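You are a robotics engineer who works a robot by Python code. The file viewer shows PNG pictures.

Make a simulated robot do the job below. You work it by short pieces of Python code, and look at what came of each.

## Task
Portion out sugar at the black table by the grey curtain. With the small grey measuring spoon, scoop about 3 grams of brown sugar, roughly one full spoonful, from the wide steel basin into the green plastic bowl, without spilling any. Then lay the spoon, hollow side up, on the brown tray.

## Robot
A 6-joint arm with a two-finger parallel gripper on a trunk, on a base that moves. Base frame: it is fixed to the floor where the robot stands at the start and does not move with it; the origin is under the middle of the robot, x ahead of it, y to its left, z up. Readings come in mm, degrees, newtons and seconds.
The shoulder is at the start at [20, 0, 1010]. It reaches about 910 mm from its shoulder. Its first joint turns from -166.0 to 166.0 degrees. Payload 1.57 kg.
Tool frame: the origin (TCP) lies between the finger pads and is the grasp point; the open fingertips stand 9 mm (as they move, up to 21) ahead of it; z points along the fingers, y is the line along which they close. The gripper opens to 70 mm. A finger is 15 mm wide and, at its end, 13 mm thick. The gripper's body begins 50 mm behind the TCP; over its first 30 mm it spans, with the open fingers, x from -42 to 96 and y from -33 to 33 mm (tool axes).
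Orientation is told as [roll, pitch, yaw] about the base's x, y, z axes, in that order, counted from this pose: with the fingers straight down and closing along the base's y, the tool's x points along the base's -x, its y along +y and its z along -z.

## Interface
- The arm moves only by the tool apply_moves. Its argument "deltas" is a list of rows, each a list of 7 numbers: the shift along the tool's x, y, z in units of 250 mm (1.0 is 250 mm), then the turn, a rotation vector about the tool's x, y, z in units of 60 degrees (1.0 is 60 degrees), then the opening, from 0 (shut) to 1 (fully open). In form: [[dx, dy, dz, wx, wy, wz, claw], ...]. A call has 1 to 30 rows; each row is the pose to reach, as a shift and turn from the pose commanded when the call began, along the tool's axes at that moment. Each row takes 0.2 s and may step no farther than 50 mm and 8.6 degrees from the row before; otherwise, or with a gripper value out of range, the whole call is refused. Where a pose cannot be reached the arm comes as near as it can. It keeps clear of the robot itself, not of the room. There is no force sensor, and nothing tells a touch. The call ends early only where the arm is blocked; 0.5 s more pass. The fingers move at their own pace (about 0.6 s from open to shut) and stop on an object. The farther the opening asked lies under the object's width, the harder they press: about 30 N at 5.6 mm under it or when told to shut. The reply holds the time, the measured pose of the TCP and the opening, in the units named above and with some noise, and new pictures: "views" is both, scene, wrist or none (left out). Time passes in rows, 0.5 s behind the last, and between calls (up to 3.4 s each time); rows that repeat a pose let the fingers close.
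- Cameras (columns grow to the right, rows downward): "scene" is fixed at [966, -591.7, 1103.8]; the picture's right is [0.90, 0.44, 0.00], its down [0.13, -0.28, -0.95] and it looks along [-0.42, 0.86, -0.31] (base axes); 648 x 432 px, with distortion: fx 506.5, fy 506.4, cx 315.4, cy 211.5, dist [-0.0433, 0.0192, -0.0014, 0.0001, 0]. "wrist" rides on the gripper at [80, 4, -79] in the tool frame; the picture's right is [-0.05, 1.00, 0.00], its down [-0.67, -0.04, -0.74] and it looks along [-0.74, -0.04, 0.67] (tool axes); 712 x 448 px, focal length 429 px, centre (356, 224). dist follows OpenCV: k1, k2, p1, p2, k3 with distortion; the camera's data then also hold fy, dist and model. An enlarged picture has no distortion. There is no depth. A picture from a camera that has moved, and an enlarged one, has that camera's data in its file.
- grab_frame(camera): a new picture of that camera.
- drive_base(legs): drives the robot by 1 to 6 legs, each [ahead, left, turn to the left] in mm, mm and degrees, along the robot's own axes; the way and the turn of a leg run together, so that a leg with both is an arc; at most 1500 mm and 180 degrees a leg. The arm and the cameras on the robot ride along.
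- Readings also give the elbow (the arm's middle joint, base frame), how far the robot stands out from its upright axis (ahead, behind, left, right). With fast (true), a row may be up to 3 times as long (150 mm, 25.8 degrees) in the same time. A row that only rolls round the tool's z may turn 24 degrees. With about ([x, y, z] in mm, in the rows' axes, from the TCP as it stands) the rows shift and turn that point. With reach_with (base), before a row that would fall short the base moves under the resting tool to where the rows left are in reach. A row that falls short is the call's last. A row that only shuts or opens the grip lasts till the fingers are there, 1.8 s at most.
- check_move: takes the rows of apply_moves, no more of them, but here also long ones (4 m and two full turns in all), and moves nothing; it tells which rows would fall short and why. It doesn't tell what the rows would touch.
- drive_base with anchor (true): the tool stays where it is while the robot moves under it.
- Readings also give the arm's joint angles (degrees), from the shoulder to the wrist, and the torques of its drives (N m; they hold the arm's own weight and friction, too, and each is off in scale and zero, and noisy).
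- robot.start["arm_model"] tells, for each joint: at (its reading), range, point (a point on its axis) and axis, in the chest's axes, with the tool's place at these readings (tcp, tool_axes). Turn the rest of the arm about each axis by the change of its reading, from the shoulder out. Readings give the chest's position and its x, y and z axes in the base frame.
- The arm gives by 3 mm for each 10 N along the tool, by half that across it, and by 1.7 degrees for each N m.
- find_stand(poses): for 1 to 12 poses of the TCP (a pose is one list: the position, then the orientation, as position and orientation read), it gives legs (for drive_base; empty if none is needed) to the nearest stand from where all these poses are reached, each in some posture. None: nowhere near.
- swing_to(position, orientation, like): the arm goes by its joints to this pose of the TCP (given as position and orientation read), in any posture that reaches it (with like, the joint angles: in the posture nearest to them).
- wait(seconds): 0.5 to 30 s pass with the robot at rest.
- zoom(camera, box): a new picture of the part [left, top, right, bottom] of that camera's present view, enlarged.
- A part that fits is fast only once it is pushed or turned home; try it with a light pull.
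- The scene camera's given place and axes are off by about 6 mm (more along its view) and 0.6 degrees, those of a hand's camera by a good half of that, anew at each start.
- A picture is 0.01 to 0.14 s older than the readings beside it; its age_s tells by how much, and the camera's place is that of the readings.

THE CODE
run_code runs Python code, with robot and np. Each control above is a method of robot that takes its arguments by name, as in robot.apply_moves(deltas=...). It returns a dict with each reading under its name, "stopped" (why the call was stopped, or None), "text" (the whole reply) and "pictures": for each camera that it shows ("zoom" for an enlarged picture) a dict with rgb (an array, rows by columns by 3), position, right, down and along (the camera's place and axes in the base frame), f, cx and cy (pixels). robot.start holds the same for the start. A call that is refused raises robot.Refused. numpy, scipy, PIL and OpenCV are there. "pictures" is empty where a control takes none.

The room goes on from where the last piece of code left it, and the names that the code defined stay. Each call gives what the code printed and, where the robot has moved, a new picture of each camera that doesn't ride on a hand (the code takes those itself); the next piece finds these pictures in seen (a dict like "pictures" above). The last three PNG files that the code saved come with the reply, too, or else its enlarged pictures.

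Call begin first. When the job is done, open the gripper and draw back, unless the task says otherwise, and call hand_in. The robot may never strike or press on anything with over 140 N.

Request:
begin()

```text
The code runs in /workdir/runs/start0.
t: 0.0
position: [401.5, -154.4, 954.3]
orientation: [-0.1, 0.1, 0.0]
width: 69.4
joint angles: [22.0, 12.8, 0.0, 118.7, -0.1, 48.5, -21.9]
joint torques: [-0.05, -9.36, 0.68, -9.01, 0.0, 0.01, -0.12]
elbow: [129.0, -43.6, 1355.8]
robot x, y, heading: [2.4, -1.1, -0.1]
stands out: [459.0, 325.0, 285.0, 285.0]
chest position: [1.3, -0.0, 1008.7]
chest axes: [[1.0, 0.0, -0.001], [0.0, 1.0, -0.0002], [0.001, 0.0002, 1.0]]
at 0 s; pictures: scene
```

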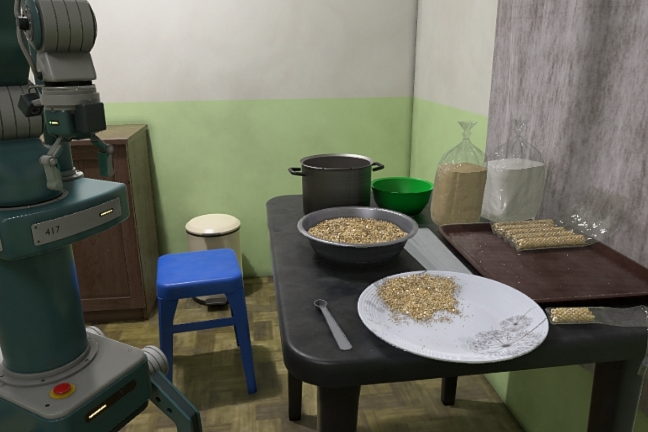

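```python
import numpy as np, cv2
from PIL import Image
s=robot.start
for k,v in s.items():
    if k!='pictures': print(k, v)
print({k:{a:b for a,b in v.items() if a!='rgb'} for k,v in s['pictures'].items()})
z1=robot.zoom(camera='scene',box=[260,130,480,280])
z2=robot.zoom(camera='scene',box=[290,275,410,365])
w=robot.grab_frame(camera='wrist')
Image.fromarray(z1['pictures']['zoom']['rgb']).save('z1.png')
Image.fromarray(z2['pictures']['zoom']['rgb']).save('z2.png')
Image.fromarray(w['pictures']['wrist']['rgb']).save('w.png')
print({a:b for a,b in z1['pictures']['zoom'].items() if a!='rgb'})
print({a:b for a,b in w['pictures']['wrist'].items() if a!='rgb'})
```

```text
stopped None
text t: 0.0
position: [401.5, -154.4, 954.3]
orientation: [-0.1, 0.1, 0.0]
width: 69.4
joint angles: [22.0, 12.8, 0.0, 118.7, -0.1, 48.5, -21.9]
joint torques: [-0.05, -9.36, 0.68, -9.01, 0.0, 0.01, -0.12]
elbow: [129.0, -43.6, 1355.8]
robot x, y, heading: [2.4, -1.1, -0.1]
stands out: [459.0, 325.0, 285.0, 285.0]
chest position: [1.3, -0.0, 1008.7]
chest axes: [[1.0, 0.0, -0.001], [0.0, 1.0, -0.0002], [0.001, 0.0002, 1.0]]
t 0.0
position [401.5, -154.4, 954.3]
orientation [-0.1, 0.1, 0.0]
width 69.4
joint angles [22.0, 12.8, 0.0, 118.7, -0.1, 48.5, -21.9]
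joint torques [-0.05, -9.36, 0.68, -9.01, 0.0, 0.01, -0.12]
elbow [129.0, -43.6, 1355.8]
robot x, y, heading [2.4, -1.1, -0.1]
stands out [459.0, 325.0, 285.0, 285.0]
chest position [1.3, -0.0, 1008.7]
chest axes [[1.0, 0.0, -0.001], [0.0, 1.0, -0.0002], [0.001, 0.0002, 1.0]]
arm_model {'at': [21.97, 12.78, 0.0, 118.73, -0.08, 48.46, -21.9], 'range': [[-164.0, 164.0], [-84.0, 118.0], [0.0, 0.0], [2.0, 147.0], [-164.0, 164.0], [-115.0, 115.0], [-172.0, 172.0]], 'point': [[19.2, -0.1, -166.4], [19.0, -0.2, 1.1], [41.2, -9.2, 107.1], [127.3, -44.1, 346.0], [230.3, -85.6, 298.7], [399.4, -153.7, 137.6], [399.5, -153.8, 67.6]], 'axis': [[0.001, 0.0002, -1.0], [0.3742, 0.9274, 0.0005], [0.0, 0.0, 0.0], [0.3742, 0.9274, 0.0005], [0.6952, -0.2801, -0.662], [0.3733, 0.9277, -0.0005], [0.0013, -0.001, -1.0]], 'slides': [False, False, False, False, False, False, False], 'tcp': [399.7, -153.9, -53.5], 'tool_axes': [[-1.0, 0.0004, -0.0013], [0.0004, 1.0, -0.001], [0.0013, -0.001, -1.0]]}
{'scene': {'position': array([ 966. , -591.7, 1103.8]), 'right': array([0.8999, 0.4361, 0.    ]), 'down': array([ 0.1334, -0.2752, -0.9521]), 'along': array([-0.4152,  0.8568, -0.3058]), 'f': 506.5, 'cx': 315.4, 'cy': 211.5, 'fy': 506.4, 'dist': array([-0.0433,  0.0192, -0.0014,  0.0001,  0.    ]), 'model': 'radial', 'age_s': 0.062}, 'wrist': {'position': array([ 320.3, -149.7, 1033.9]), 'right': array([ 5.250e-02,  9.987e-01, -6.000e-04]), 'down': array([ 0.6674, -0.0346,  0.7439]), 'along': array([ 0.7429, -0.0394, -0.6683]), 'f': 429.2, 'cx': 356.0, 'cy': 224.0, 'age_s': 0.071}}
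{'position': array([ 966. , -591.7, 1103.8]), 'right': array([0.8999, 0.4361, 0.    ]), 'down': array([ 0.1334, -0.2752, -0.9521]), 'along': array([-0.4152,  0.8568, -0.3058]), 'f': 1465.6, 'cx': 164.8, 'cy': 236.6, 'age_s': 0.062}
{'position': array([ 320.3, -149.7, 1033.9]), 'right': array([ 5.250e-02,  9.987e-01, -6.000e-04]), 'down': array([ 0.6674, -0.0346,  0.7439]), 'along': array([ 0.7429, -0.0394, -0.6683]), 'f': 429.2, 'cx': 356.0, 'cy': 224.0, 'age_s': 0.071}
at 0 s; pictures: z1.png, z2.png, w.png
```

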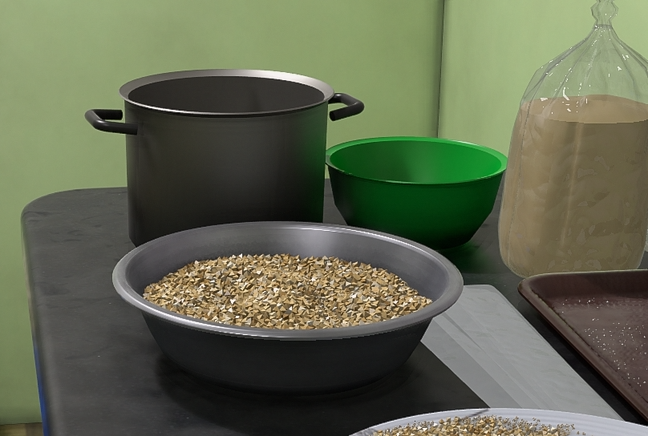

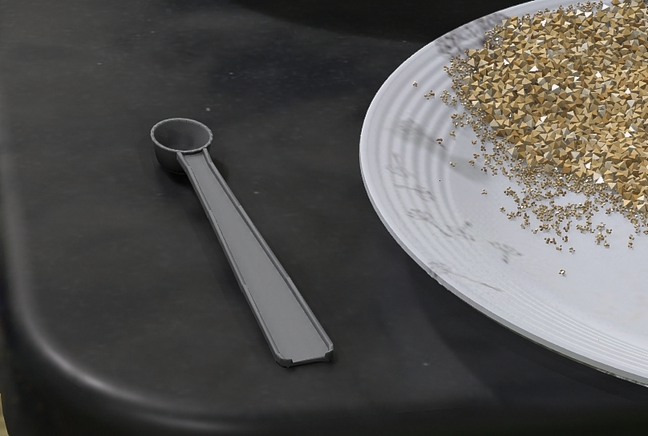

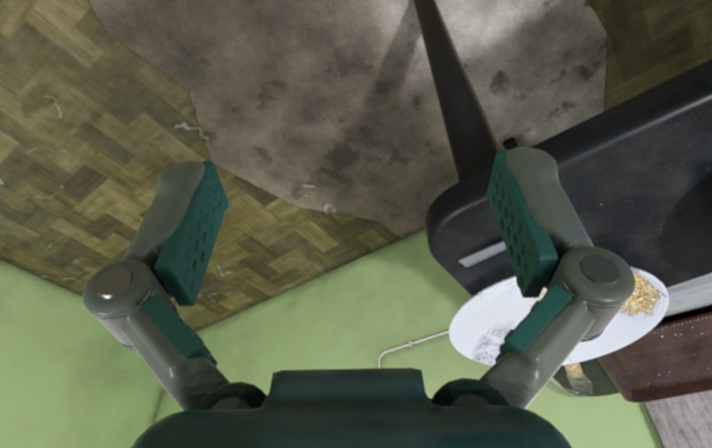

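```python
from scipy.spatial.transform import Rotation as Rot
def ray(p,u,v):
    if 'dist' in p and p.get('dist') is not None:
        K=np.array([[p['f'],0,p['cx']],[0,p.get('fy',p['f']),p['cy']],[0,0,1]])
        x,y=cv2.undistortPoints(np.array([[[u,v]]],float),K,np.array(p['dist']))[0,0]
    else:
        x,y=(u-p['cx'])/p['f'],(v-p['cy'])/p['f']
    d=x*np.array(p['right'])+y*np.array(p['down'])+np.array(p['along'])
    return np.array(p['position'],float),d/np.linalg.norm(d)
def onz(p,u,v,z):
    o,d=ray(p,u,v); return o+d*(z-o[2])/d[2]
def tri(*obs):
    A=np.zeros((3,3));b=np.zeros(3);rs=[]
    for p,u,v in obs:
        o,d=ray(p,u,v);M=np.eye(3)-np.outer(d,d);A+=M;b+=M@o;rs.append((o,M))
    X=np.linalg.solve(A,b)
    return X,[round(float(np.linalg.norm(M@(X-o))),1) for o,M in rs]
def proj(p,X):
    X=np.atleast_2d(X)-np.array(p['position'])
    c=np.stack([X@p['right'],X@p['down'],X@p['along']],1)
    if 'dist' in p and p.get('dist') is not None:
        K=np.array([[p['f'],0,p['cx']],[0,p.get('fy',p['f']),p['cy']],[0,0,1]])
        return cv2.projectPoints(c,np.zeros(3),np.zeros(3),K,np.array(p['dist']))[0][:,0]
    return np.stack([c[:,0]/c[:,2]*p['f']+p['cx'],c[:,1]/c[:,2]*p['f']+p['cy']],1)
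R0=np.diag([-1.,1,-1])
def ori2R(o): return Rot.from_euler('xyz',o,degrees=True).as_matrix()@R0
def R2ori(R): return Rot.from_matrix(R@R0.T).as_euler('xyz',degrees=True)
np.set_printoptions(precision=2,suppress=True)
S0=s['pictures']['scene'];W0=w['pictures']['wrist'];Z1=z1['pictures']['zoom'];Z2=z2['pictures']['zoom']
print(tri((Z2,305,360),(W0,462,264)))
print(tri((S0,420,296),(W0,645,293)))
for zt in (700,730,760):
    print(zt)
    for n,(u,v) in dict(spoonb=(321,308),spoone=(345,349),c1=(288,370),c2=(268,200),basin=(358,250),bowl=(402,210),tray1=(440,228),tray2=(648,295),tray3=(535,303),pot=(336,210)).items():
        print(' ',n,onz(S0,u,v,zt))
```

```text
(array([746.95, -43.76, 720.62]), [0.9, 0.9])
(array([794.2 , 180.21, 723.74]), [16.8, 16.8])
700
  spoonb [651.55  78.23 700.  ]
  spoone [733.18 -15.18 700.  ]
  c1 [684.46 -93.87 700.  ]
  c2 [252.03 576.61 700.  ]
  basin [614.46 339.79 700.  ]
  bowl [617.47 650.63 700.  ]
  tray1 [739.68 553.06 700.  ]
  tray2 [1146.29  362.74  700.  ]
  tray3 [968.47 247.79 700.  ]
  pot [460.9  574.93 700.  ]
730
  spoonb [674.91  28.46 730.  ]
  spoone [750.48 -58.01 730.  ]
  c1 [ 705.37 -130.85  730.  ]
  c2 [305.07 489.81 730.  ]
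  basin [640.58 270.58 730.  ]
  bowl [643.36 558.33 730.  ]
  tray1 [756.5  468.01 730.  ]
  tray2 [1132.89  291.83  730.  ]
  tray3 [968.28 185.42 730.  ]
  pot [498.42 488.25 730.  ]
760
  spoonb [698.28 -21.31 760.  ]
  spoone [ 767.78 -100.84  760.  ]
  c1 [ 726.29 -167.84  760.  ]
  c2 [358.11 403.01 760.  ]
  basin [666.69 201.38 760.  ]
  bowl [669.25 466.03 760.  ]
  tray1 [773.31 382.96 760.  ]
  tray2 [1119.5   220.92  760.  ]
  tray3 [968.1  123.05 760.  ]
  pot [535.95 401.58 760.  ]
at 0 s; pictures: none, as the robot has not moved
```

```python
from scipy.spatial.transform import Slerp
from scipy.optimize import least_squares
AM=s['arm_model']
def fk(q,allp=False):
    R=np.eye(3);t=np.zeros(3);pts=[]
    for i in range(7):
        p=np.array(AM['point'][i]);pts.append(R@p+t)
        a=np.array(AM['axis'][i])
        if np.linalg.norm(a)<.5: continue
        Ri=Rot.from_rotvec(a/np.linalg.norm(a)*np.radians(q[i]-AM['at'][i])).as_matrix()
        t=R@(p-Ri@p)+t;R=R@Ri
    P=R@np.array(AM['tcp'])+t;T=R@np.array(AM['tool_axes']).T
    return (P,T,pts) if allp else (P,T)
st={'p':np.array([401.5,-154.4,954.3]),'R':ori2R([0,0,0]),'g':1.0,'last':s}
def show(r):
    print('t',r['t'],'pos',r['position'],'ori',r['orientation'],'w',r['width'],'q',r['joint angles'],'stop',r['stopped'])
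def rows_for(poses,p0,R0_):
    rows=[]
    for p,R,g in poses:
        d=R0_.T@(np.array(p)-p0)/250
        wv=Rot.from_matrix(R0_.T@R).as_rotvec(degrees=True)/60
        rows.append([*map(float,d),*map(float,wv),float(g)])
    return rows
def run(poses,views=None,quiet=False):
    r=None
    i=0
    while i<len(poses):
        ch=[]
        for x in poses[i:i+30]:
            if Rot.from_matrix(st['R'].T@x[1]).magnitude()>np.radians(170): break
            ch.append(x)
        i+=len(ch)
        kw={}
        if views and i>=len(poses): kw['views']=views
        r=robot.apply_moves(deltas=rows_for(ch,st['p'],st['R']),**kw)
        st['p'],st['R'],st['g']=np.array(ch[-1][0],float),ch[-1][1],ch[-1][2];st['last']=r
        ep=np.array(r['position'])-st['p'];er=np.degrees(Rot.from_matrix(ori2R(r['orientation'])@st['R'].T).as_rotvec())
        if r['stopped'] or np.linalg.norm(ep)>6 or np.linalg.norm(er)>3:
            print('!!',r['text']);st['p']=np.array(r['position']);st['R']=ori2R(r['orientation']);raise RuntimeError('short')
    if not quiet: show(r);print('  err',ep,er)
    return r
def seg(p0,Ra,p1,Rb,g,dp=30,da=6,ease=False):
    p0=np.array(p0,float);p1=np.array(p1,float)
    ang=np.degrees(Rot.from_matrix(Ra.T@Rb).magnitude())
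    n=max(1,int(np.ceil(max(np.linalg.norm(p1-p0)/dp,ang/da)*(1.57 if ease else 1))))
    sl=Slerp([0,1],Rot.from_matrix([Ra,Rb]))
    ts=np.arange(1,n+1)/n
    if ease: ts=np.clip((1-np.cos(np.pi*ts))/2,0,1)
    return [(p0+(p1-p0)*t,sl(t).as_matrix(),g) for t in ts]
def go(p=None,R=None,g=None,dp=30,da=6,views=None,ease=False,quiet=False):
    p=st['p'] if p is None else p;R=st['R'] if R is None else R;g=st['g'] if g is None else g
    return run(seg(st['p'],st['R'],p,R,g,dp,da,ease),views,quiet)
def RY(yaw,lean=0,roll=0):
    # -x tool towards yaw; lean>0: fingers point towards yaw direction
    return Rot.from_euler('z',yaw,degrees=True).as_matrix()@Rot.from_euler('y',-lean,degrees=True).as_matrix()@Rot.from_euler('x',roll,degrees=True).as_matrix()@R0
def sv(p,n): Image.fromarray(p['rgb']).save(n)
def wrist(n=None):
    p=robot.grab_frame(camera='wrist')['pictures']['wrist']
    if n: sv(p,n)
    return p
def zoom(cam,box,n=None):
    p=robot.zoom(camera=cam,box=[int(b) for b in box])['pictures']['zoom']
    if n: sv(p,n)
    return p
for n,(u,v) in dict(f1=(165,383),f2=(252,391),bin=(212,305),leg1=(295,420),leg2=(448,403)).items(): print(n,onz(S0,u,v,0))
for u,v in [(158,283),(240,275),(236,250),(160,256)]: print(onz(S0,u,v,450))
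R=RY(131,-25)
P=seg(st['p'],st['R'],[660,0,930],R,1,40,8)
print(robot.check_move(deltas=rows_for(P,st['p'],st['R']))['text'])
```

```text
f1 [-151.38  512.9     0.  ]
f2 [143.89 610.81   0.  ]
bin [-349.51 1047.67    0.  ]
leg1 [342.13 549.13   0.  ]
leg2 [757.62 837.39   0.  ]
[-38.03 418.33 450.  ]
[147.49 571.76 450.  ]
[ 21.9  734.37 450.  ]
[-175.3   578.56  450.  ]
every row is in reach
at 0 s; pictures: scene
```

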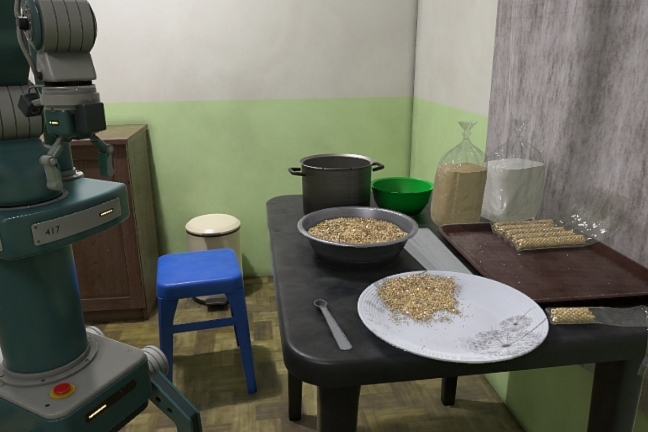

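```python
r=go([690,-30,900],RY(131,-25),1,40,8)
W1=wrist('w1.png')
print({a:b for a,b in W1.items() if a!='rgb'})
```

```text
t 4.7 pos [690.7, -30.8, 899.9] ori [0.1, 25.1, 130.9] w 69.4 q [-2.8, 46.9, 0.0, 74.5, -27.6, 46.0, -110.8] stop None
  err [ 0.7 -0.8 -0.1] [-0.13  0.   -0.14]
{'position': array([ 712.1,  -63.3, 1006.6]), 'right': array([-0.79, -0.62, -0.02]), 'down': array([-0.57,  0.72,  0.39]), 'along': array([-0.23,  0.32, -0.92]), 'f': 429.2, 'cx': 356.0, 'cy': 224.0, 'age_s': 0.083}
at 5 s; pictures: scene, w1.png
```

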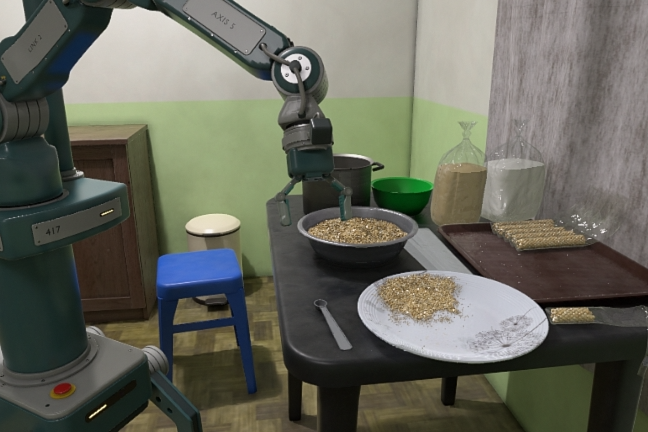

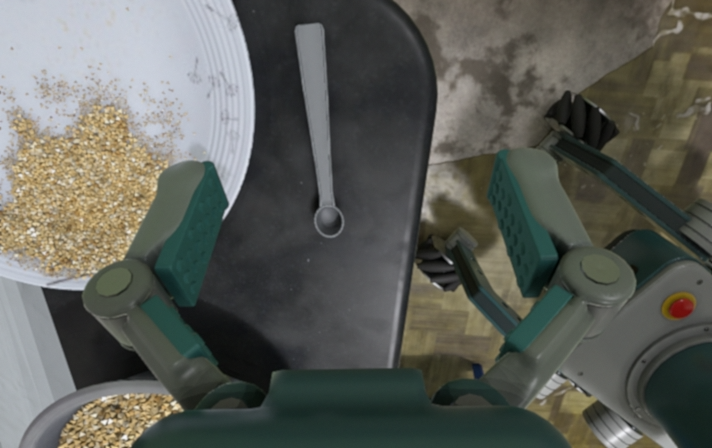

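```python
A1=zoom('wrist',[140,10,510,250],'a1.png')
r=go([640,-70,830],RY(131,-25,0),1,40,8)
A2=wrist('a2.png')
r=go([730,20,830],RY(131,-25,0),1,40,8)
A3=wrist('a3.png')
```

```text
t 5.7 pos [638.9, -68.2, 831.3] ori [0.0, 25.1, 130.9] w 69.4 q [0.9, 45.9, 0.0, 89.6, -36.1, 32.3, -103.0] stop None
  err [-1.1  1.8  1.3] [-0.08 -0.07 -0.1 ]
t 7.0 pos [728.7, 20.3, 830.2] ori [0.2, 24.8, 130.8] w 69.4 q [-7.0, 60.0, 0.0, 60.9, -28.1, 48.2, -106.8] stop None
  err [-1.3  0.3  0.2] [ 0.03  0.27 -0.28]
at 7 s; pictures: scene, a1.png, a2.png, a3.png
```

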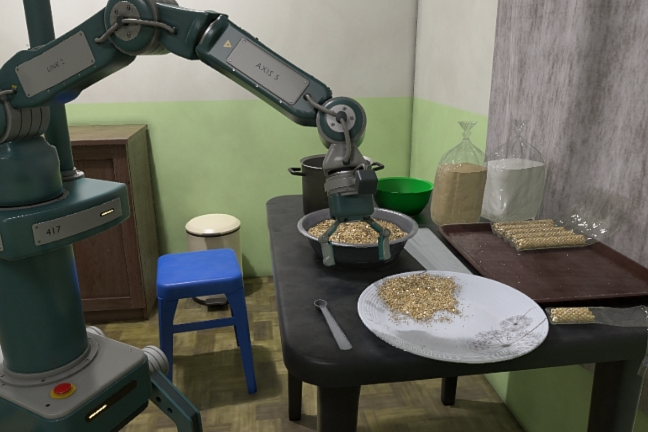

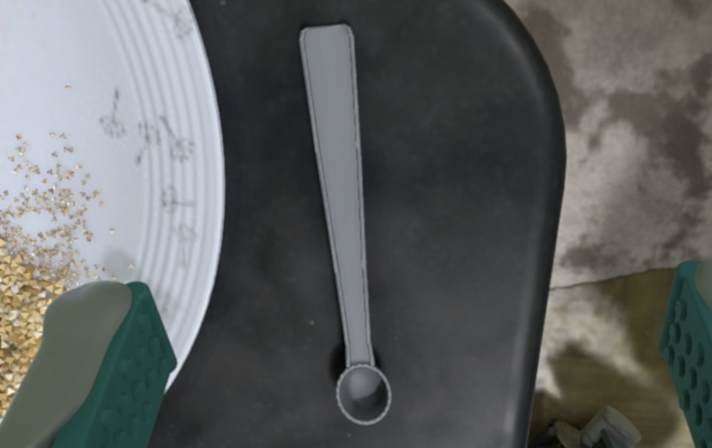

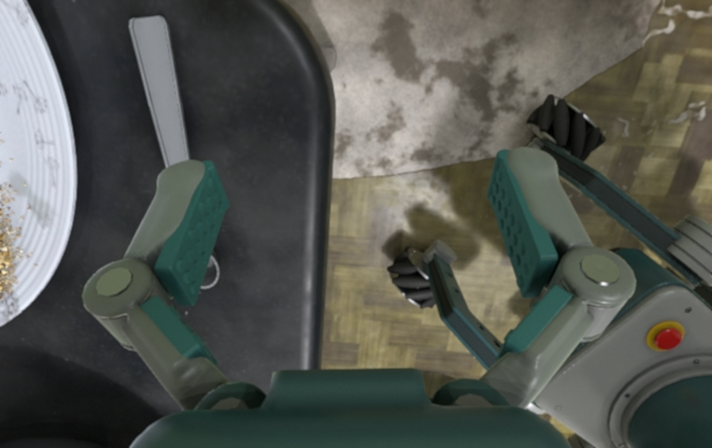

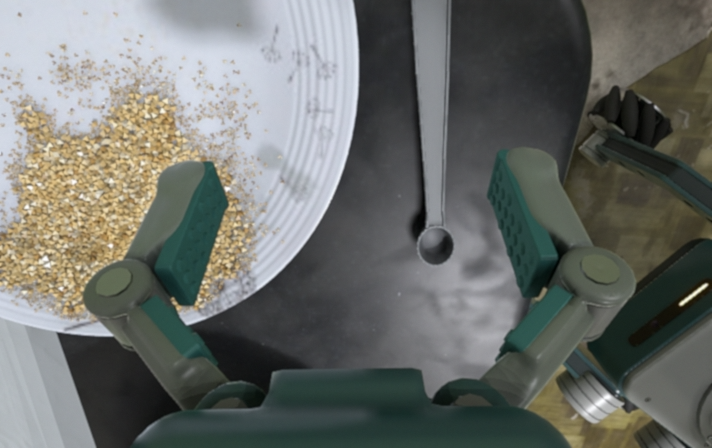

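```python
print('bowl',tri((A1,363.5,394),(A3,435,245.5),(A2,200,272)), tri((A1,363.5,394),(A3,435,245.5),(Z2,181.5,135)))
print('end',tri((A1,326,26),(A2,146,16.5)),tri((A1,326,26),(A2,146,16.5),(Z2,306,358)))
print('speck',tri((A1,311,323),(A3,399,294),(Z2,208,109)),tri((A1,311,323),(A3,399,294)))
Z3=zoom('scene',[300,290,372,358],'z3.png')
Z4=zoom('scene',[290,130,420,275],'z4.png')
A4=zoom('wrist',[375,190,495,280],'a4.png')
```

```text
bowl (array([659.87,  42.9 , 734.19]), [1.2, 0.5, 1.6]) (array([661.28,  44.67, 728.86]), [1.9, 3.0, 4.8])
end (array([744.19, -49.5 , 725.81]), [0.1, 0.1]) (array([746.13, -48.39, 722.37]), [1.8, 0.6, 2.3])
speck (array([680.62,  43.01, 751.55]), [20.4, 26.7, 9.3]) (array([702.83,  13.36, 837.38]), [17.2, 17.2])
at 7 s; pictures: z3.png, z4.png, a4.png
```

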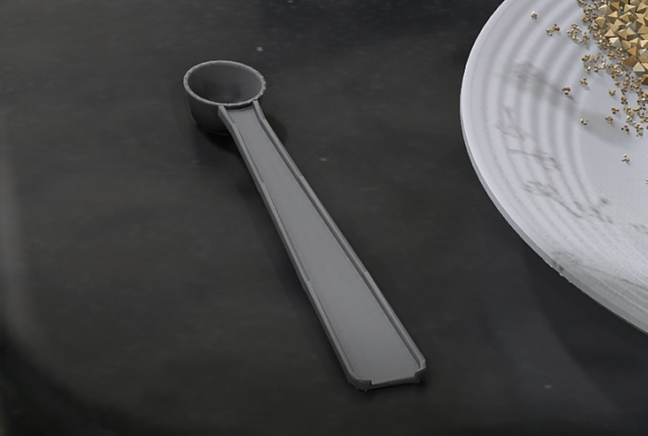

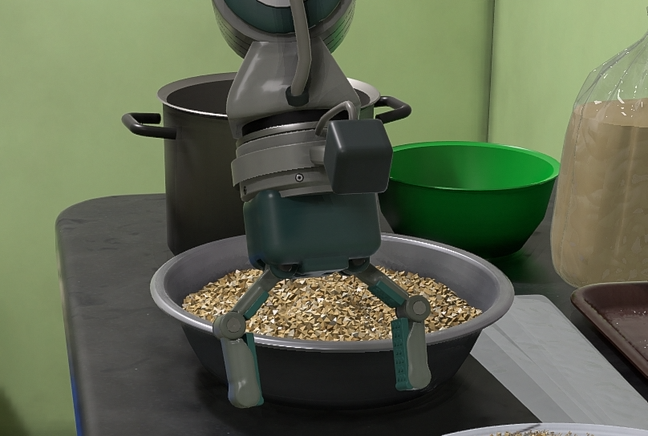

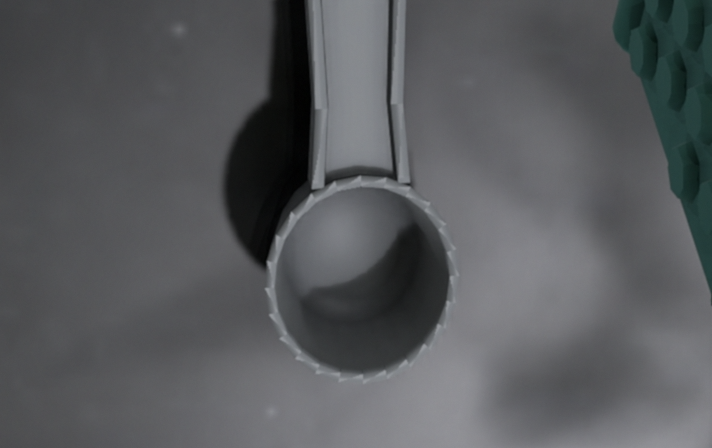

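```python
r=go([520,20,980],RY(90,-25,0),1,40,8)
r=robot.drive_base(legs=[[240,20,0]])
print(r['text'])
def sync(r):
    st['p']=np.array(r['position'],float);st['R']=ori2R(r['orientation']);st['last']=r
sync(r)
```

```text
t 8.9 pos [520.6, 21.2, 980.4] ori [-0.2, 25.2, 90.0] w 69.4 q [-11.5, 25.1, 0.0, 98.4, -27.5, 64.3, -64.6] stop None
  err [0.6 1.2 0.4] [-0.2  -0.18  0.08]
t: 10.8
position: [756.9, 38.0, 980.6]
orientation: [-0.1, 25.3, 89.9]
width: 69.4
joint angles: [-11.5, 25.2, 0.0, 98.3, -27.5, 64.4, -64.7]
joint torques: [-0.09, -12.46, 0.87, -9.39, -0.56, 0.26, -0.13]
elbow: [443.9, 55.2, 1321.5]
robot x, y, heading: [235.6, 20.2, -0.1]
stands out: [573.0, 352.0, 298.0, 298.0]
chest position: [238.7, 20.0, 1008.9]
chest axes: [[1.0, -0.0032, -0.0013], [0.0032, 1.0, -0.0007], [0.0014, 0.0007, 1.0]]
at 11 s; pictures: scene
```

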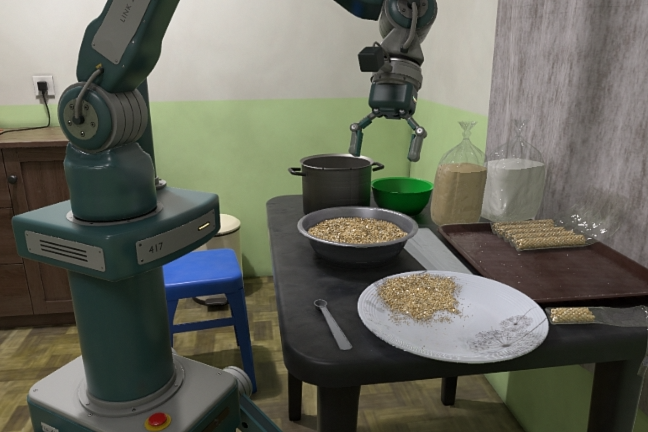

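```python
r=go([640,270,950],RY(90,-35,0),1,40,8)
B1=wrist('b1.png')
r=go([640,470,1000],RY(90,-30,0),1,40,8)
B2=wrist('b2.png')
r=go([800,290,1000],RY(90,-30,0),1,40,8)
B3=wrist('b3.png')
```

```text
t 12.8 pos [639.7, 271.1, 951.0] ori [0.1, 35.2, 89.8] w 69.4 q [-43.5, 31.1, 0.0, 97.2, -25.2, 78.5, -35.5] stop None
  err [-0.3  1.1  1. ] [-0.2   0.08 -0.26]
t 14.5 pos [641.8, 470.3, 998.1] ori [0.1, 29.8, 90.0] w 69.4 q [-55.0, 51.3, 0.0, 50.8, -16.9, 102.4, -35.1] stop None
  err [ 1.8  0.3 -1.9] [ 0.2   0.09 -0.05]
t 16.4 pos [801.9, 290.9, 1001.2] ori [0.2, 29.7, 90.0] w 69.4 q [-34.0, 48.7, 0.0, 55.5, -24.3, 93.2, -53.7] stop None
  err [1.9 0.9 1.2] [ 0.3   0.17 -0.1 ]
at 16 s; pictures: scene, b1.png, b2.png, b3.png
```

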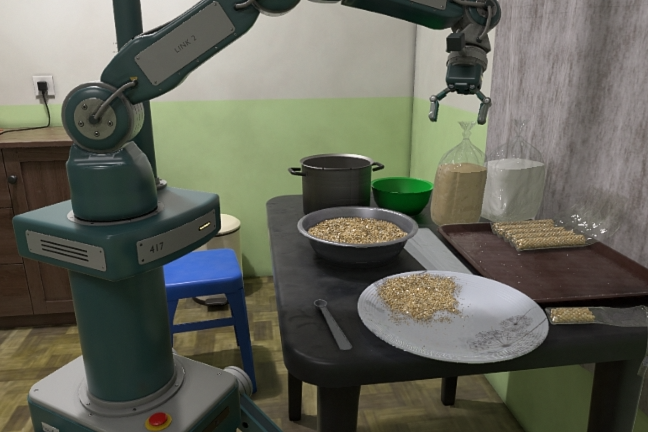

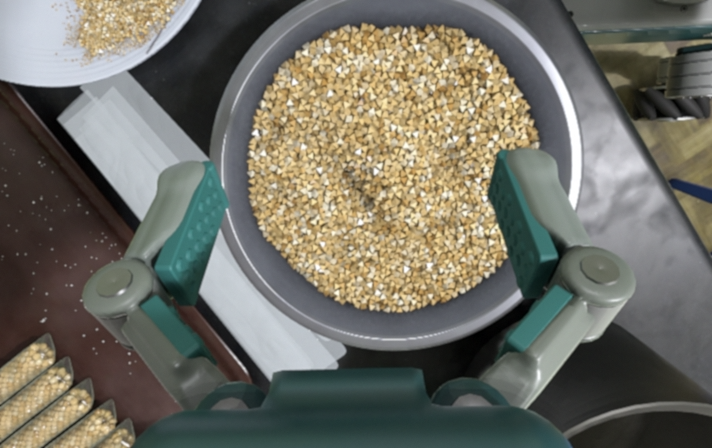

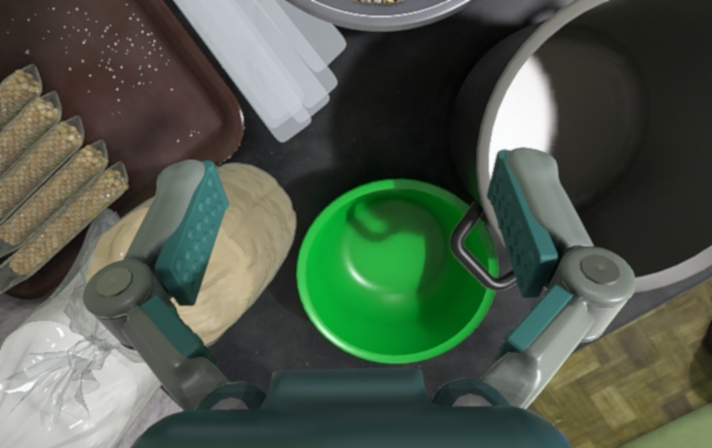

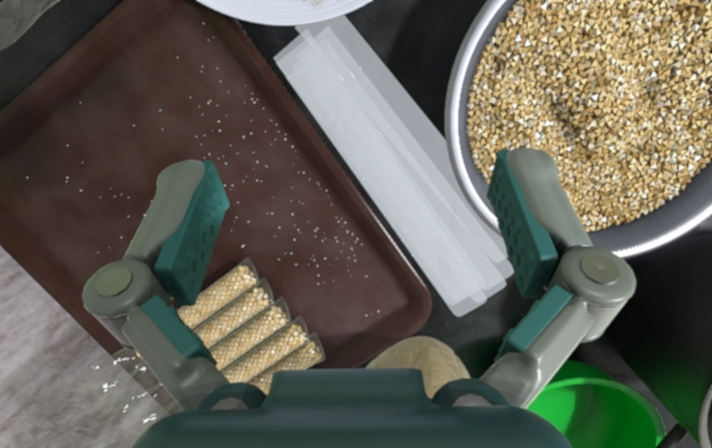

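```python
def fitcirc(obs,x0):
    def res(x):
        out=[]
        for p,pts in obs:
            for u,v in pts:
                X=onz(p,u,v,x[2]);out.append(np.hypot(X[0]-x[0],X[1]-x[1])-x[3])
        return out
    f=least_squares(res,x0);return f.x,np.round(f.fun,1)
print('basin',fitcirc([(B1,[(210,160),(582,170),(396,350),(300,322),(235,75),(272,22),(530,22),(500,320)]),(B3,[(445,110),(462,50),(630,258),(490,2),(470,198),(700,240)]),(B2,[(380,31),(310,14),(460,12)])],[620,290,790,115]))
print('sugar',fitcirc([(B1,[(248,170),(390,25),(392,312),(540,140),(280,70),(290,265),(490,55),(490,275)]),(B3,[(467,120),(485,50),(600,230),(680,195),(515,5)])],[620,290,760,95]))
print('green',fitcirc([(B2,[(297,272),(396,179),(396,363),(325,332),(330,203),(470,332),(460,200)]),(B3,[(570,362),(630,385),(664,430)])],[630,590,780,75]))
print('green+scene',fitcirc([(B2,[(297,272),(396,179),(396,363),(325,332),(330,203),(470,332),(460,200)]),(Z1,[(508,161),(416,137),(420,185),(326,154)])],[630,590,780,75]))
print('basin+scene',fitcirc([(B1,[(210,160),(582,170),(396,350),(300,322),(235,75),(272,22),(530,22),(500,320)]),(Z1,[(112,278),(463,282),(290,222),(290,338)])],[620,290,790,115]))
print('pot',fitcirc([(B2,[(477,170),(500,85),(570,10),(640,290),(700,275)]),(Z1,[(119,92),(333,92),(225,69),(225,114)])],[480,530,850,100]))
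print('pothandle',tri((B2,455,243),(Z1,360,106)))
print('strip corner',tri((B1,58,119),(B3,274,58)),tri((B1,346,350),(B2,346,40)),tri((B2,281,141),(B3,458,317)))
print('tray corner',tri((B2,243,125),(B3,431,303)))
print('tube',tri((B1,50,333),(B2,35,64),(B3,248,257)))
m={}
for a,b,n in [(B1,B3,'13')]:
    sift=cv2.SIFT_create()
    ka,da=sift.detectAndCompute(cv2.cvtColor(a['rgb'],cv2.COLOR_RGB2GRAY),None);kb,db=sift.detectAndCompute(cv2.cvtColor(b['rgb'],cv2.COLOR_RGB2GRAY),None)
    ms=[x for x,y in cv2.BFMatcher().knnMatch(da,db,k=2) if x.distance<.75*y.distance]
    out=[]
    for x in ms:
        X,e=tri((a,*ka[x.queryIdx].pt),(b,*kb[x.trainIdx].pt))
        if e[0]<2.5 and 690<X[2]<820: out.append(X)
    out=np.array(out);ins=out[np.hypot(out[:,0]-620,out[:,1]-290)<100];print(len(ins));print(ins[::max(1,len(ins)//30)])
    print(out[out[:,0]>780])
```

```text
basin (array([619.53, 287.7 , 791.35, 119.32]), array([ 0.1, -4.6, -2.2, -2.8, -0.7,  1.5,  0.3, -1.5,  2.3,  0.2, -1.7,
       -0.4, -1.3,  8.3,  0.8,  0.3,  1.2]))
sugar (array([620.94, 287.07, 770.49,  99.16]), array([ 0.1, -3. , -0.3,  0.5,  2.7, -2.7, -0.8, -0.3,  0.5, -0.2,  0.1,
        2.1,  1.4]))
green (array([616.9 , 596.45, 779.57,  84.55]), array([ 0.3, -0.9,  1. , -1.8,  0.2, -1.2, -2.7,  4.9, -4.6,  4.9]))
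green+scene (array([622.67, 596.5 , 782.01,  81.47]), array([ -2.8,   3. ,   2.2,  -4.5,   0.3,   4.7,   4.2,   3.1,   0.4,
        -0.4, -10.3]))
basin+scene (array([623.07, 290.01, 775.22, 122.7 ]), array([ -0.6,   3.4,   1.2,  -1.9,  -0.6,   2.8,   7.2,   4.6, -10.7,
         2.3,  -5. ,  -2.7]))
pot (array([489.22, 496.79, 849.62,  88.95]), array([-6.3, -0.8,  6.6, -2.8,  7.4, -5.4,  3.5, -2. , -0.4]))
pothandle (array([587.04, 547.63, 835.88]), [6.1, 6.1])
strip corner (array([871.76, 237.17, 734.16]), [0.5, 0.5]) (array([654.42, 410.78, 779.31]), [4.3, 4.3]) (array([714.01, 485.87, 731.69]), [0.8, 0.8])
tray corner (array([742.86, 468.98, 735.27]), [1.3, 1.3])
tube (array([915.21, 412.97, 732.95]), [1.0, 2.1, 1.2])
214
[[715.02 286.64 770.27]
 [697.51 260.61 769.38]
 [694.32 305.84 770.62]
 [679.38 250.3  770.12]
 [668.04 231.53 776.67]
 [654.57 238.07 779.25]
 [652.21 264.63 775.53]
 [640.64 245.35 781.84]
 [632.91 234.48 778.86]
 [630.15 254.77 781.43]
 [627.24 275.85 779.46]
 [623.5  360.55 766.37]
 [616.14 267.18 777.44]
 [610.76 380.67 768.75]
 [604.66 221.91 770.88]
 [599.98 224.14 770.75]
 [595.22 241.16 772.32]
 [592.52 218.21 770.8 ]
 [589.68 223.17 770.73]
 [586.79 378.3  770.46]
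 [583.07 376.5  769.25]
 [576.   311.76 769.08]
 [573.84 339.73 772.78]
 [569.96 365.08 769.  ]
 [570.89 221.49 774.08]
 [564.76 366.56 769.21]
 [564.09 340.11 773.05]
 [562.39 259.43 771.54]
 [561.05 248.14 772.5 ]
 [558.89 259.51 772.03]
 [552.48 260.09 772.1 ]]
[[905.7  299.94 733.38]
 [917.05 457.81 756.5 ]
 [917.05 457.81 756.5 ]
 [871.25 237.06 731.9 ]
 [900.77 474.08 758.55]
 [863.26 239.22 733.84]
 [863.26 239.22 733.84]
 [863.93 239.17 730.03]
 [891.18 470.3  751.13]
 [851.08 215.54 730.86]
 [857.74 242.22 728.31]
 [845.49 219.66 734.69]
 [876.96 485.76 756.5 ]
 [843.35 402.31 783.76]
 [836.09 215.75 731.74]
 [810.91 211.35 733.69]]
at 16 s; pictures: none, as the robot has not moved
```

```python
CAL=[]
def look(target,yaw,lean,roll,dist):
    R=RY(yaw,lean,roll)
    cam=np.array([80,4,-79.]);al=np.array([-0.743,-0.039,0.668]);dn=np.array([-0.667,-0.035,-0.744])
    d=al-0.12*dn;d/=np.linalg.norm(d)
    return np.array(target)-R@(cam+d*dist),R
for yaw,lean,roll,dist in [(90,-40,0,240),(90,-10,0,260),(130,-25,0,240),(50,-25,15,250),(10,-10,0,260),(-30,-20,0,240),(-70,-10,0,260),(-90,-35,0,240)]:
    p,R=look([620,288,772],yaw,lean,roll,dist)
    P=seg(st['p'],st['R'],p,R,1,40,8)
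    c=robot.check_move(deltas=rows_for(P,st['p'],st['R']))['text']
    print(p,c)
    if 'every row' not in c: continue
    r=run(P,quiet=True);robot.wait(seconds=0.5)
    g=robot.grab_frame(camera='wrist');CAL.append(g)
    show(g)
Image.fromarray(np.vstack([np.hstack([cv2.resize(c['pictures']['wrist']['rgb'],None,fx=.5,fy=.5) for c in (CAL*2)[i:i+4]]) for i in (0,4)])).save('cal.png')
```

```text
[615.71 293.48 899.86] every row is in reach
Traceback (most recent call last):
  File "code10", line 16, in <module>
    show(g)
    ~~~~^^^
  File "code3", line 17, in show
    print('t',r['t'],'pos',r['position'],'ori',r['orientation'],'w',r['width'],'q',r['joint angles'],'stop',r['stopped'])
              ~^^^^^
KeyError: 't'
at 18 s; pictures: scene
```

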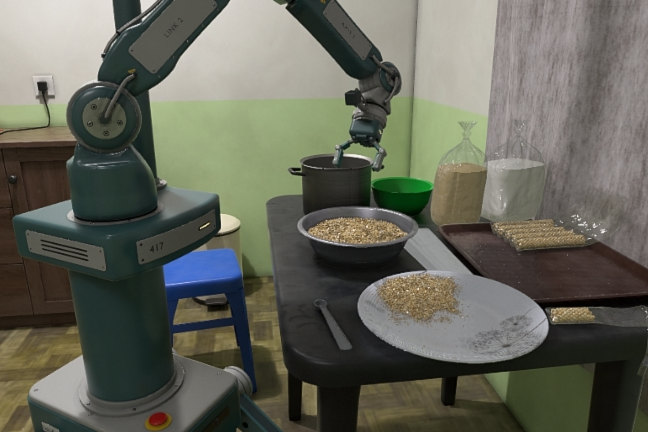

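```python
CAL=[]
for yaw,lean,roll,dist in [(90,-40,0,240),(90,-10,0,270),(130,-25,0,240),(50,-25,15,255),(10,-10,0,280),(-30,-20,0,255),(-70,-10,0,280),(-90,-35,0,250)]:
    p,R=look([620,288,772],yaw,lean,roll,dist)
    if p[2]<890: print('low',p);continue
    P=seg(st['p'],st['R'],p,R,1,40,8)
    c=robot.check_move(deltas=rows_for(P,st['p'],st['R']))['text']
    print(p,c)
    if 'every row' not in c: continue
    r=run(P,quiet=True);r=robot.wait(seconds=0.5)
    CAL.append((wrist(),r))
    show(r)
Image.fromarray(np.vstack([np.hstack([cv2.resize(c[0]['rgb'],None,fx=.5,fy=.5) for c in (CAL*2)[i:i+4]]) for i in (0,4)])).save('cal.png')
```

```text
[615.71 293.48 899.86] every row is in reach
t 19.2 pos [616.9, 293.9, 899.8] ori [-0.2, 39.7, 89.8] w 69.4 q [-48.0, 37.5, 0.0, 97.0, -26.0, 78.3, -29.1] stop None
[614.67 213.28 911.12] every row is in reach
t 21.0 pos [614.4, 215.9, 911.8] ori [0.0, 9.8, 89.9] w 69.4 q [-32.5, 18.8, 0.0, 118.8, -11.1, 48.0, -49.8] stop None
[634.58 263.94 896.92] every row is in reach
t 23.1 pos [635.2, 266.3, 898.2] ori [-0.2, 24.7, 129.7] w 69.4 q [-43.4, 24.9, 0.0, 115.1, -34.8, 47.0, -60.9] stop None
[617.53 246.89 908.97] every row is in reach
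t 26.2 pos [618.2, 247.8, 908.7] ori [14.8, 24.9, 50.0] w 69.4 q [-29.9, 32.5, 0.0, 100.5, 5.9, 75.2, -19.9] stop None
[540.33 279.72 919.67] every row is in reach
t 28.3 pos [541.2, 281.8, 921.0] ori [0.1, 9.9, 10.2] w 69.4 q [-40.3, 16.6, 0.0, 120.4, 6.5, 51.5, 25.6] stop None
[584.3  314.17 908.  ] every row is in reach
t 30.3 pos [584.4, 315.3, 908.1] ori [0.0, 20.4, -30.1] w 69.4 q [-34.4, 25.2, 0.0, 111.1, 22.5, 54.9, 49.5] stop None
[598.01 365.02 919.67] every row is in reach
t 32.6 pos [599.6, 367.3, 922.0] ori [0.1, 10.0, -70.1] w 69.4 q [-41.9, 24.0, 0.0, 108.7, 13.4, 44.1, 102.4] stop None
[624.64 294.77 909.79] every row is in reach
t 34.3 pos [626.0, 296.0, 909.6] ori [0.1, 35.1, -90.1] w 69.4 q [-24.7, 20.3, 0.0, 123.9, 61.5, 36.4, 63.3] stop None
at 34 s; pictures: scene, cal.png
```

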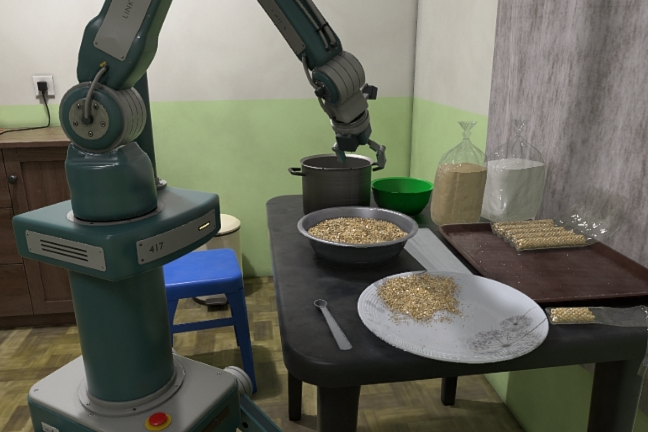

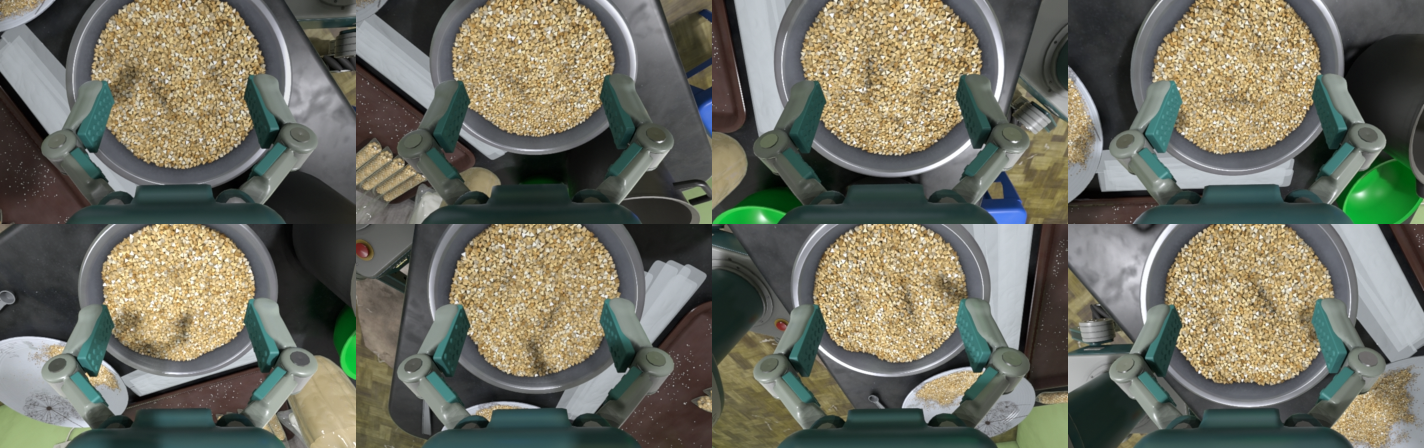

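```python
import itertools
pics=[c[0] for c in CAL]+[B1,B3]
sift=cv2.SIFT_create()
def feats(p):
    g=cv2.cvtColor(p['rgb'],cv2.COLOR_RGB2GRAY)
    mk=np.full(g.shape,255,np.uint8);mk[365:]=0
    cv2.fillPoly(mk,[np.array([[160,150],[240,160],[205,320],[270,380],[130,448],[70,280]]),np.array([[560,140],[480,140],[490,330],[430,380],[580,448],[650,280]])],0)
    return sift.detectAndCompute(g,mk)
F=[feats(p) for p in pics]
MM=[]
for i,j in itertools.combinations(range(len(pics)),2):
    ms=[x for x,y in cv2.BFMatcher().knnMatch(F[i][1],F[j][1],k=2) if x.distance<.75*y.distance]
    if len(ms)<15: continue
    a=np.array([F[i][0][x.queryIdx].pt for x in ms]);b=np.array([F[j][0][x.trainIdx].pt for x in ms])
    H,inl=cv2.findHomography(a,b,cv2.RANSAC,6)
    if H is None or inl.sum()<12: continue
    k=np.where(inl[:,0])[0][:150];MM.append((i,j,a[k],b[k]))
print([(i,j,len(a)) for i,j,a,b in MM])
def corr(p,x,extra=None):
    C=np.stack([p['right'],p['down'],p['along']],1);U,_,Vt=np.linalg.svd(C);C=U@Vt
    o=np.array(p['position'])+C@x[:3];C2=C@Rot.from_rotvec(np.radians(x[3:6])).as_matrix()
    if extra is not None:
        o=o+extra[:3];C2=Rot.from_rotvec(np.radians(extra[3:])).as_matrix()@C2
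    q=dict(p);q.update(position=o,right=C2[:,0],down=C2[:,1],along=C2[:,2]);return q
def rays(p,uv):
    d=((uv[:,0]-p['cx'])/p['f'])[:,None]*p['right']+((uv[:,1]-p['cy'])/p['f'])[:,None]*p['down']+p['along']
    return d/np.linalg.norm(d,axis=1)[:,None]
def resid(x,pts=False):
    ps=[corr(p,x,x[6+6*i:12+6*i]) for i,p in enumerate(pics)]
    out=[];XX=[]
    for i,j,a,b in MM:
        da=rays(ps[i],a);db=rays(ps[j],b);n=np.cross(da,db);nn=np.linalg.norm(n,axis=1);t=ps[j]['position']-ps[i]['position']
        out.append((n@t)/nn/0.4)
        if pts:
            la=np.sum(np.cross(np.tile(t,(len(a),1)),db)*n,1)/nn**2
            if np.median(nn)>0.25: XX.append(ps[i]['position']+da*la[:,None])
    if pts: return np.vstack(XX)
    e=x[6:].reshape(-1,6)
    return np.concatenate(out+[x[:3]/3,x[3:6]/.4,(e[:,:3]/.5).ravel(),(e[:,3:]/.12).ravel()])
x0=np.zeros(6+6*len(pics));print(np.median(abs(resid(x0))))
f=least_squares(resid,x0,loss='soft_l1',max_nfev=40);print(np.median(abs(f.fun)));XC=f.x[:6];print(XC);print(f.x[6:].reshape(-1,6))
print(np.sqrt(np.diag(np.linalg.inv(f.jac.T@f.jac)))[:6])
PT=resid(f.x,True)
for y in range(380,190,-20):
    print(y,' '.join(('%4.0f'%np.median(PT[k,2]) if (k:=(abs(PT[:,0]-x)<10)&(abs(PT[:,1]-y)<10)).sum()>2 else '   .') for x in range(520,730,20)))
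```

```text
[(0, 1, 150), (0, 2, 150), (0, 3, 150), (0, 4, 108), (0, 5, 150), (0, 6, 122), (0, 7, 150), (0, 8, 150), (0, 9, 133), (1, 2, 150), (1, 3, 150), (1, 4, 30), (1, 5, 22), (1, 7, 49), (1, 8, 150), (1, 9, 49), (2, 3, 150), (2, 4, 28), (2, 5, 72), (2, 6, 26), (2, 7, 150), (2, 8, 150), (2, 9, 150), (3, 4, 118), (3, 5, 149), (3, 6, 26), (3, 7, 150), (3, 8, 150), (3, 9, 92), (4, 5, 150), (4, 6, 29), (4, 7, 40), (4, 8, 53), (5, 6, 150), (5, 7, 150), (5, 8, 150), (5, 9, 15), (6, 7, 150), (6, 8, 55), (6, 9, 13), (7, 8, 150), (7, 9, 146), (8, 9, 150)]
2.1198148752649417
0.05170840306515429
[  0.81 -24.29 203.04   0.21  -0.08  -0.3 ]
[[  -0.02    0.42   18.59    0.02   -0.     -0.04]
 [   1.5     5.27   -4.44   -0.02   -0.02    0.07]
 [   3.31   -1.1    16.4    -0.01   -0.01    0.  ]
 [   0.19   -0.98    5.98   -0.     -0.03    0.05]
 [   9.27    0.24  -12.34    0.01   -0.01    0.02]
 [  -1.3     0.59    6.8     0.01    0.05   -0.1 ]
 [   0.26   -9.84  -11.78   -0.01   -0.01   -0.01]
 [  -0.6    -0.01    9.85   -0.01    0.02   -0.01]
 [ -18.98    9.16  -22.63    0.05    0.04   -0.04]
 [-145.92  -16.04  -63.02   -0.04   -0.01    0.06]]
[0.35 1.33 8.72 0.14 0.19 0.38]
380    .    .    .    .    .    .    .    .    .    .    .
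360    .    .    .    .    .    .    .    .    .    .    .
340    .    .    .    .    .    .    .    .    .    .    .
320    .    .    .    .    .  776    .  775    .    .    .
300    .    .    .    .  776  776  776    .    .    .    .
280    .    .    .    .  777  777  777    .  769    .    .
260    .    .    .    .    .  777    .    .    .    .    .
240    .    .    .    .    .    .    .    .    .    .    .
220    .    .    .    .    .    .    .    .    .    .    .
200    .    .    .    .    .    .    .    .    .    .    .
at 34 s; pictures: none, as the robot has not moved
```

```python
def resid(x,pts=False):
    ps=[corr(p,x,x[6+6*i:12+6*i]) for i,p in enumerate(pics)]
    out=[];XX=[]
    for i,j,a,b in MM:
        da=rays(ps[i],a);db=rays(ps[j],b);t=ps[j]['position']-ps[i]['position'];tn=t/np.linalg.norm(t)
        e=np.cross(da,db)@tn/np.sqrt(np.sum(np.cross(tn,da)**2,1)+np.sum(np.cross(tn,db)**2,1))*429/0.7
        out.append(np.sign(e)*np.sqrt(2*(np.sqrt(1+e*e)-1)))
        if pts:
            n=np.cross(da,db);nn=np.linalg.norm(n,axis=1)
            la=np.sum(np.cross(np.tile(t,(len(a),1)),db)*n,1)/nn**2
            if np.median(nn)>0.25: XX.append(ps[i]['position']+da*la[:,None])
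    if pts: return np.vstack(XX)
    e=x[6:].reshape(-1,6)
    return np.concatenate(out+[x[:3]/3,x[3:6]/.4,(e[:,:3]/.5).ravel(),(e[:,3:]/.12).ravel()])
print(np.median(abs(resid(x0))))
f=least_squares(resid,x0,max_nfev=40);print(np.median(abs(f.fun)));XC=f.x[:6];print(XC);print(f.x[6:].reshape(-1,6))
print(np.sqrt(np.diag(np.linalg.inv(f.jac.T@f.jac)))[:6])
PT=resid(f.x,True)
for y in range(380,190,-20):
    print(y,' '.join(('%4.0f'%np.median(PT[k,2]) if (k:=(abs(PT[:,0]-x)<10)&(abs(PT[:,1]-y)<10)).sum()>2 else '   .') for x in range(520,730,20)))
C=lambda p:corr(p,XC)
print('bowl',tri((C(A1),363.5,394),(C(A3),435,245.5),(C(A2),200,272)))
print('end',tri((C(A1),326,26),(C(A2),146,16.5)))
print('basin',fitcirc([(C(B1),[(210,160),(582,170),(396,350),(300,322),(235,75),(272,22),(530,22),(500,320)]),(C(B3),[(445,110),(462,50),(630,258),(490,2),(470,198)]),(C(B2),[(380,31),(310,14),(460,12)])],[620,290,790,115]))
print('strip corner',tri((C(B1),58,119),(C(B3),274,58)),tri((C(B2),281,141),(C(B3),458,317)))
```

```text
1.1363517932769893
0.14829886677332063
[ 0.05  1.68  3.56  0.2  -0.08 -0.26]
[[-0.38 -0.39  1.18 -0.06  0.01 -0.05]
 [ 0.24 -0.06  0.48 -0.05 -0.02  0.08]
 [ 0.15  0.82 -1.09  0.04 -0.02  0.03]
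 [-0.04 -0.43  0.39 -0.01 -0.05  0.06]
 [ 0.14  0.23 -0.92  0.02  0.06  0.03]
 [-0.19  0.56  0.65  0.03  0.1  -0.06]
 [-0.05 -0.5  -0.39 -0.06  0.04 -0.04]
 [ 0.22 -0.37 -0.03 -0.04 -0.05 -0.01]
 [-0.3   0.16 -0.85  0.06  0.09 -0.05]
 [ 0.22 -0.02  0.58  0.09 -0.04  0.  ]]
[0.34 0.48 1.21 0.07 0.08 0.15]
380    .    .  764  763  762  762  763  764    .    .    .
360    .  764  764  763  761  760  763  764  763    .    .
340    .  765  766  766  763  761  762  760  764  763    .
320  763  765  766  765  764  770  761  765  766  764  766
300  763  761  760  762  770  774  757  764  771  765  765
280  762  763  761  760  767  773  772  761  766  767  765
260    .  767  765  764  766  772  774  769  765  765  765
240    .  767  768  765  766  768  773  772  767  769    .
220    .  764  770  766  765  765  769  771  772  771    .
200    .    .    .  768  763  760  766  769  771    .    .
bowl (array([658.77,  44.83, 731.37]), [1.3, 0.7, 1.9])
end (array([743.53, -47.09, 722.95]), [0.3, 0.3])
basin (array([620.51, 288.47, 784.19, 119.66]), array([ 0.9, -2.8,  0.1, -0.9, -0.3,  1.8,  1.3,  0.8,  1.2, -1. , -0. ,
       -1.4, -1.9,  0.8,  0.5,  1.1]))
strip corner (array([873.02, 239.06, 731.27]), [0.2, 0.2]) (array([714.72, 487.21, 728.  ]), [0.3, 0.3])
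at 34 s; pictures: none, as the robot has not moved
```

```python
r=go([660,100,930],RY(-20,0),0.2,40,8)
r=go([720,-60,830],RY(25,35),0.2,40,8)
r=robot.wait(seconds=0.5);show(r)
SS=robot.grab_frame(camera='scene')['pictures']['scene']
u,v=proj(SS,r['position'])[0];print(u,v)
G1=zoom('scene',[u-150,v-120,u+60,v+40])
G2=zoom('scene',[u-45,v-30,u+45,v+30])
def draw(p,pts,n,col=(255,0,0),r=2):
    im=p['rgb'].copy()
    for u,v in proj(p,np.array(pts)): cv2.circle(im,(int(round(u)),int(round(v))),r,col,-1)
    Image.fromarray(im).save(n)
Pm=np.array(r['position']);Rm=ori2R(r['orientation'])
draw(G1,[Pm+Rm@np.array(x) for x in [(0,0,0),(0,0,21),(80,4,-79),(96,0,-50),(96,0,-80),(-42,0,-50),(0,0,-191)]],'g1.png')
draw(G2,[Pm+Rm@np.array(x) for x in [(0,0,0),(0,0,21),(7.5,0,21),(-7.5,0,21)]],'g2.png')
Wc=wrist('wc.png')
```

```text
t 36.7 pos [661.7, 99.6, 930.1] ori [0.1, -0.1, -20.0] w 13.4 q [-11.3, 15.1, 0.0, 120.2, 0.3, 44.6, 31.0] stop None
  err [ 1.7 -0.4  0.1] [ 0.06 -0.13  0.  ]
t 39.7 pos [720.2, -59.9, 829.5] ori [0.5, -35.0, 24.7] w 13.4 q [19.0, 30.0, 0.0, 127.8, 100.1, 24.1, -139.3] stop None
  err [ 0.2  0.1 -0.5] [ 0.37  0.17 -0.01]
t 40.2 pos [720.2, -59.9, 829.4] ori [0.4, -34.9, 24.6] w 13.4 q [19.0, 30.1, 0.0, 127.9, 100.1, 24.1, -139.3] stop None
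323.8563337116209 276.2289630217284
at 40 s; pictures: scene, g1.png, g2.png, wc.png
```

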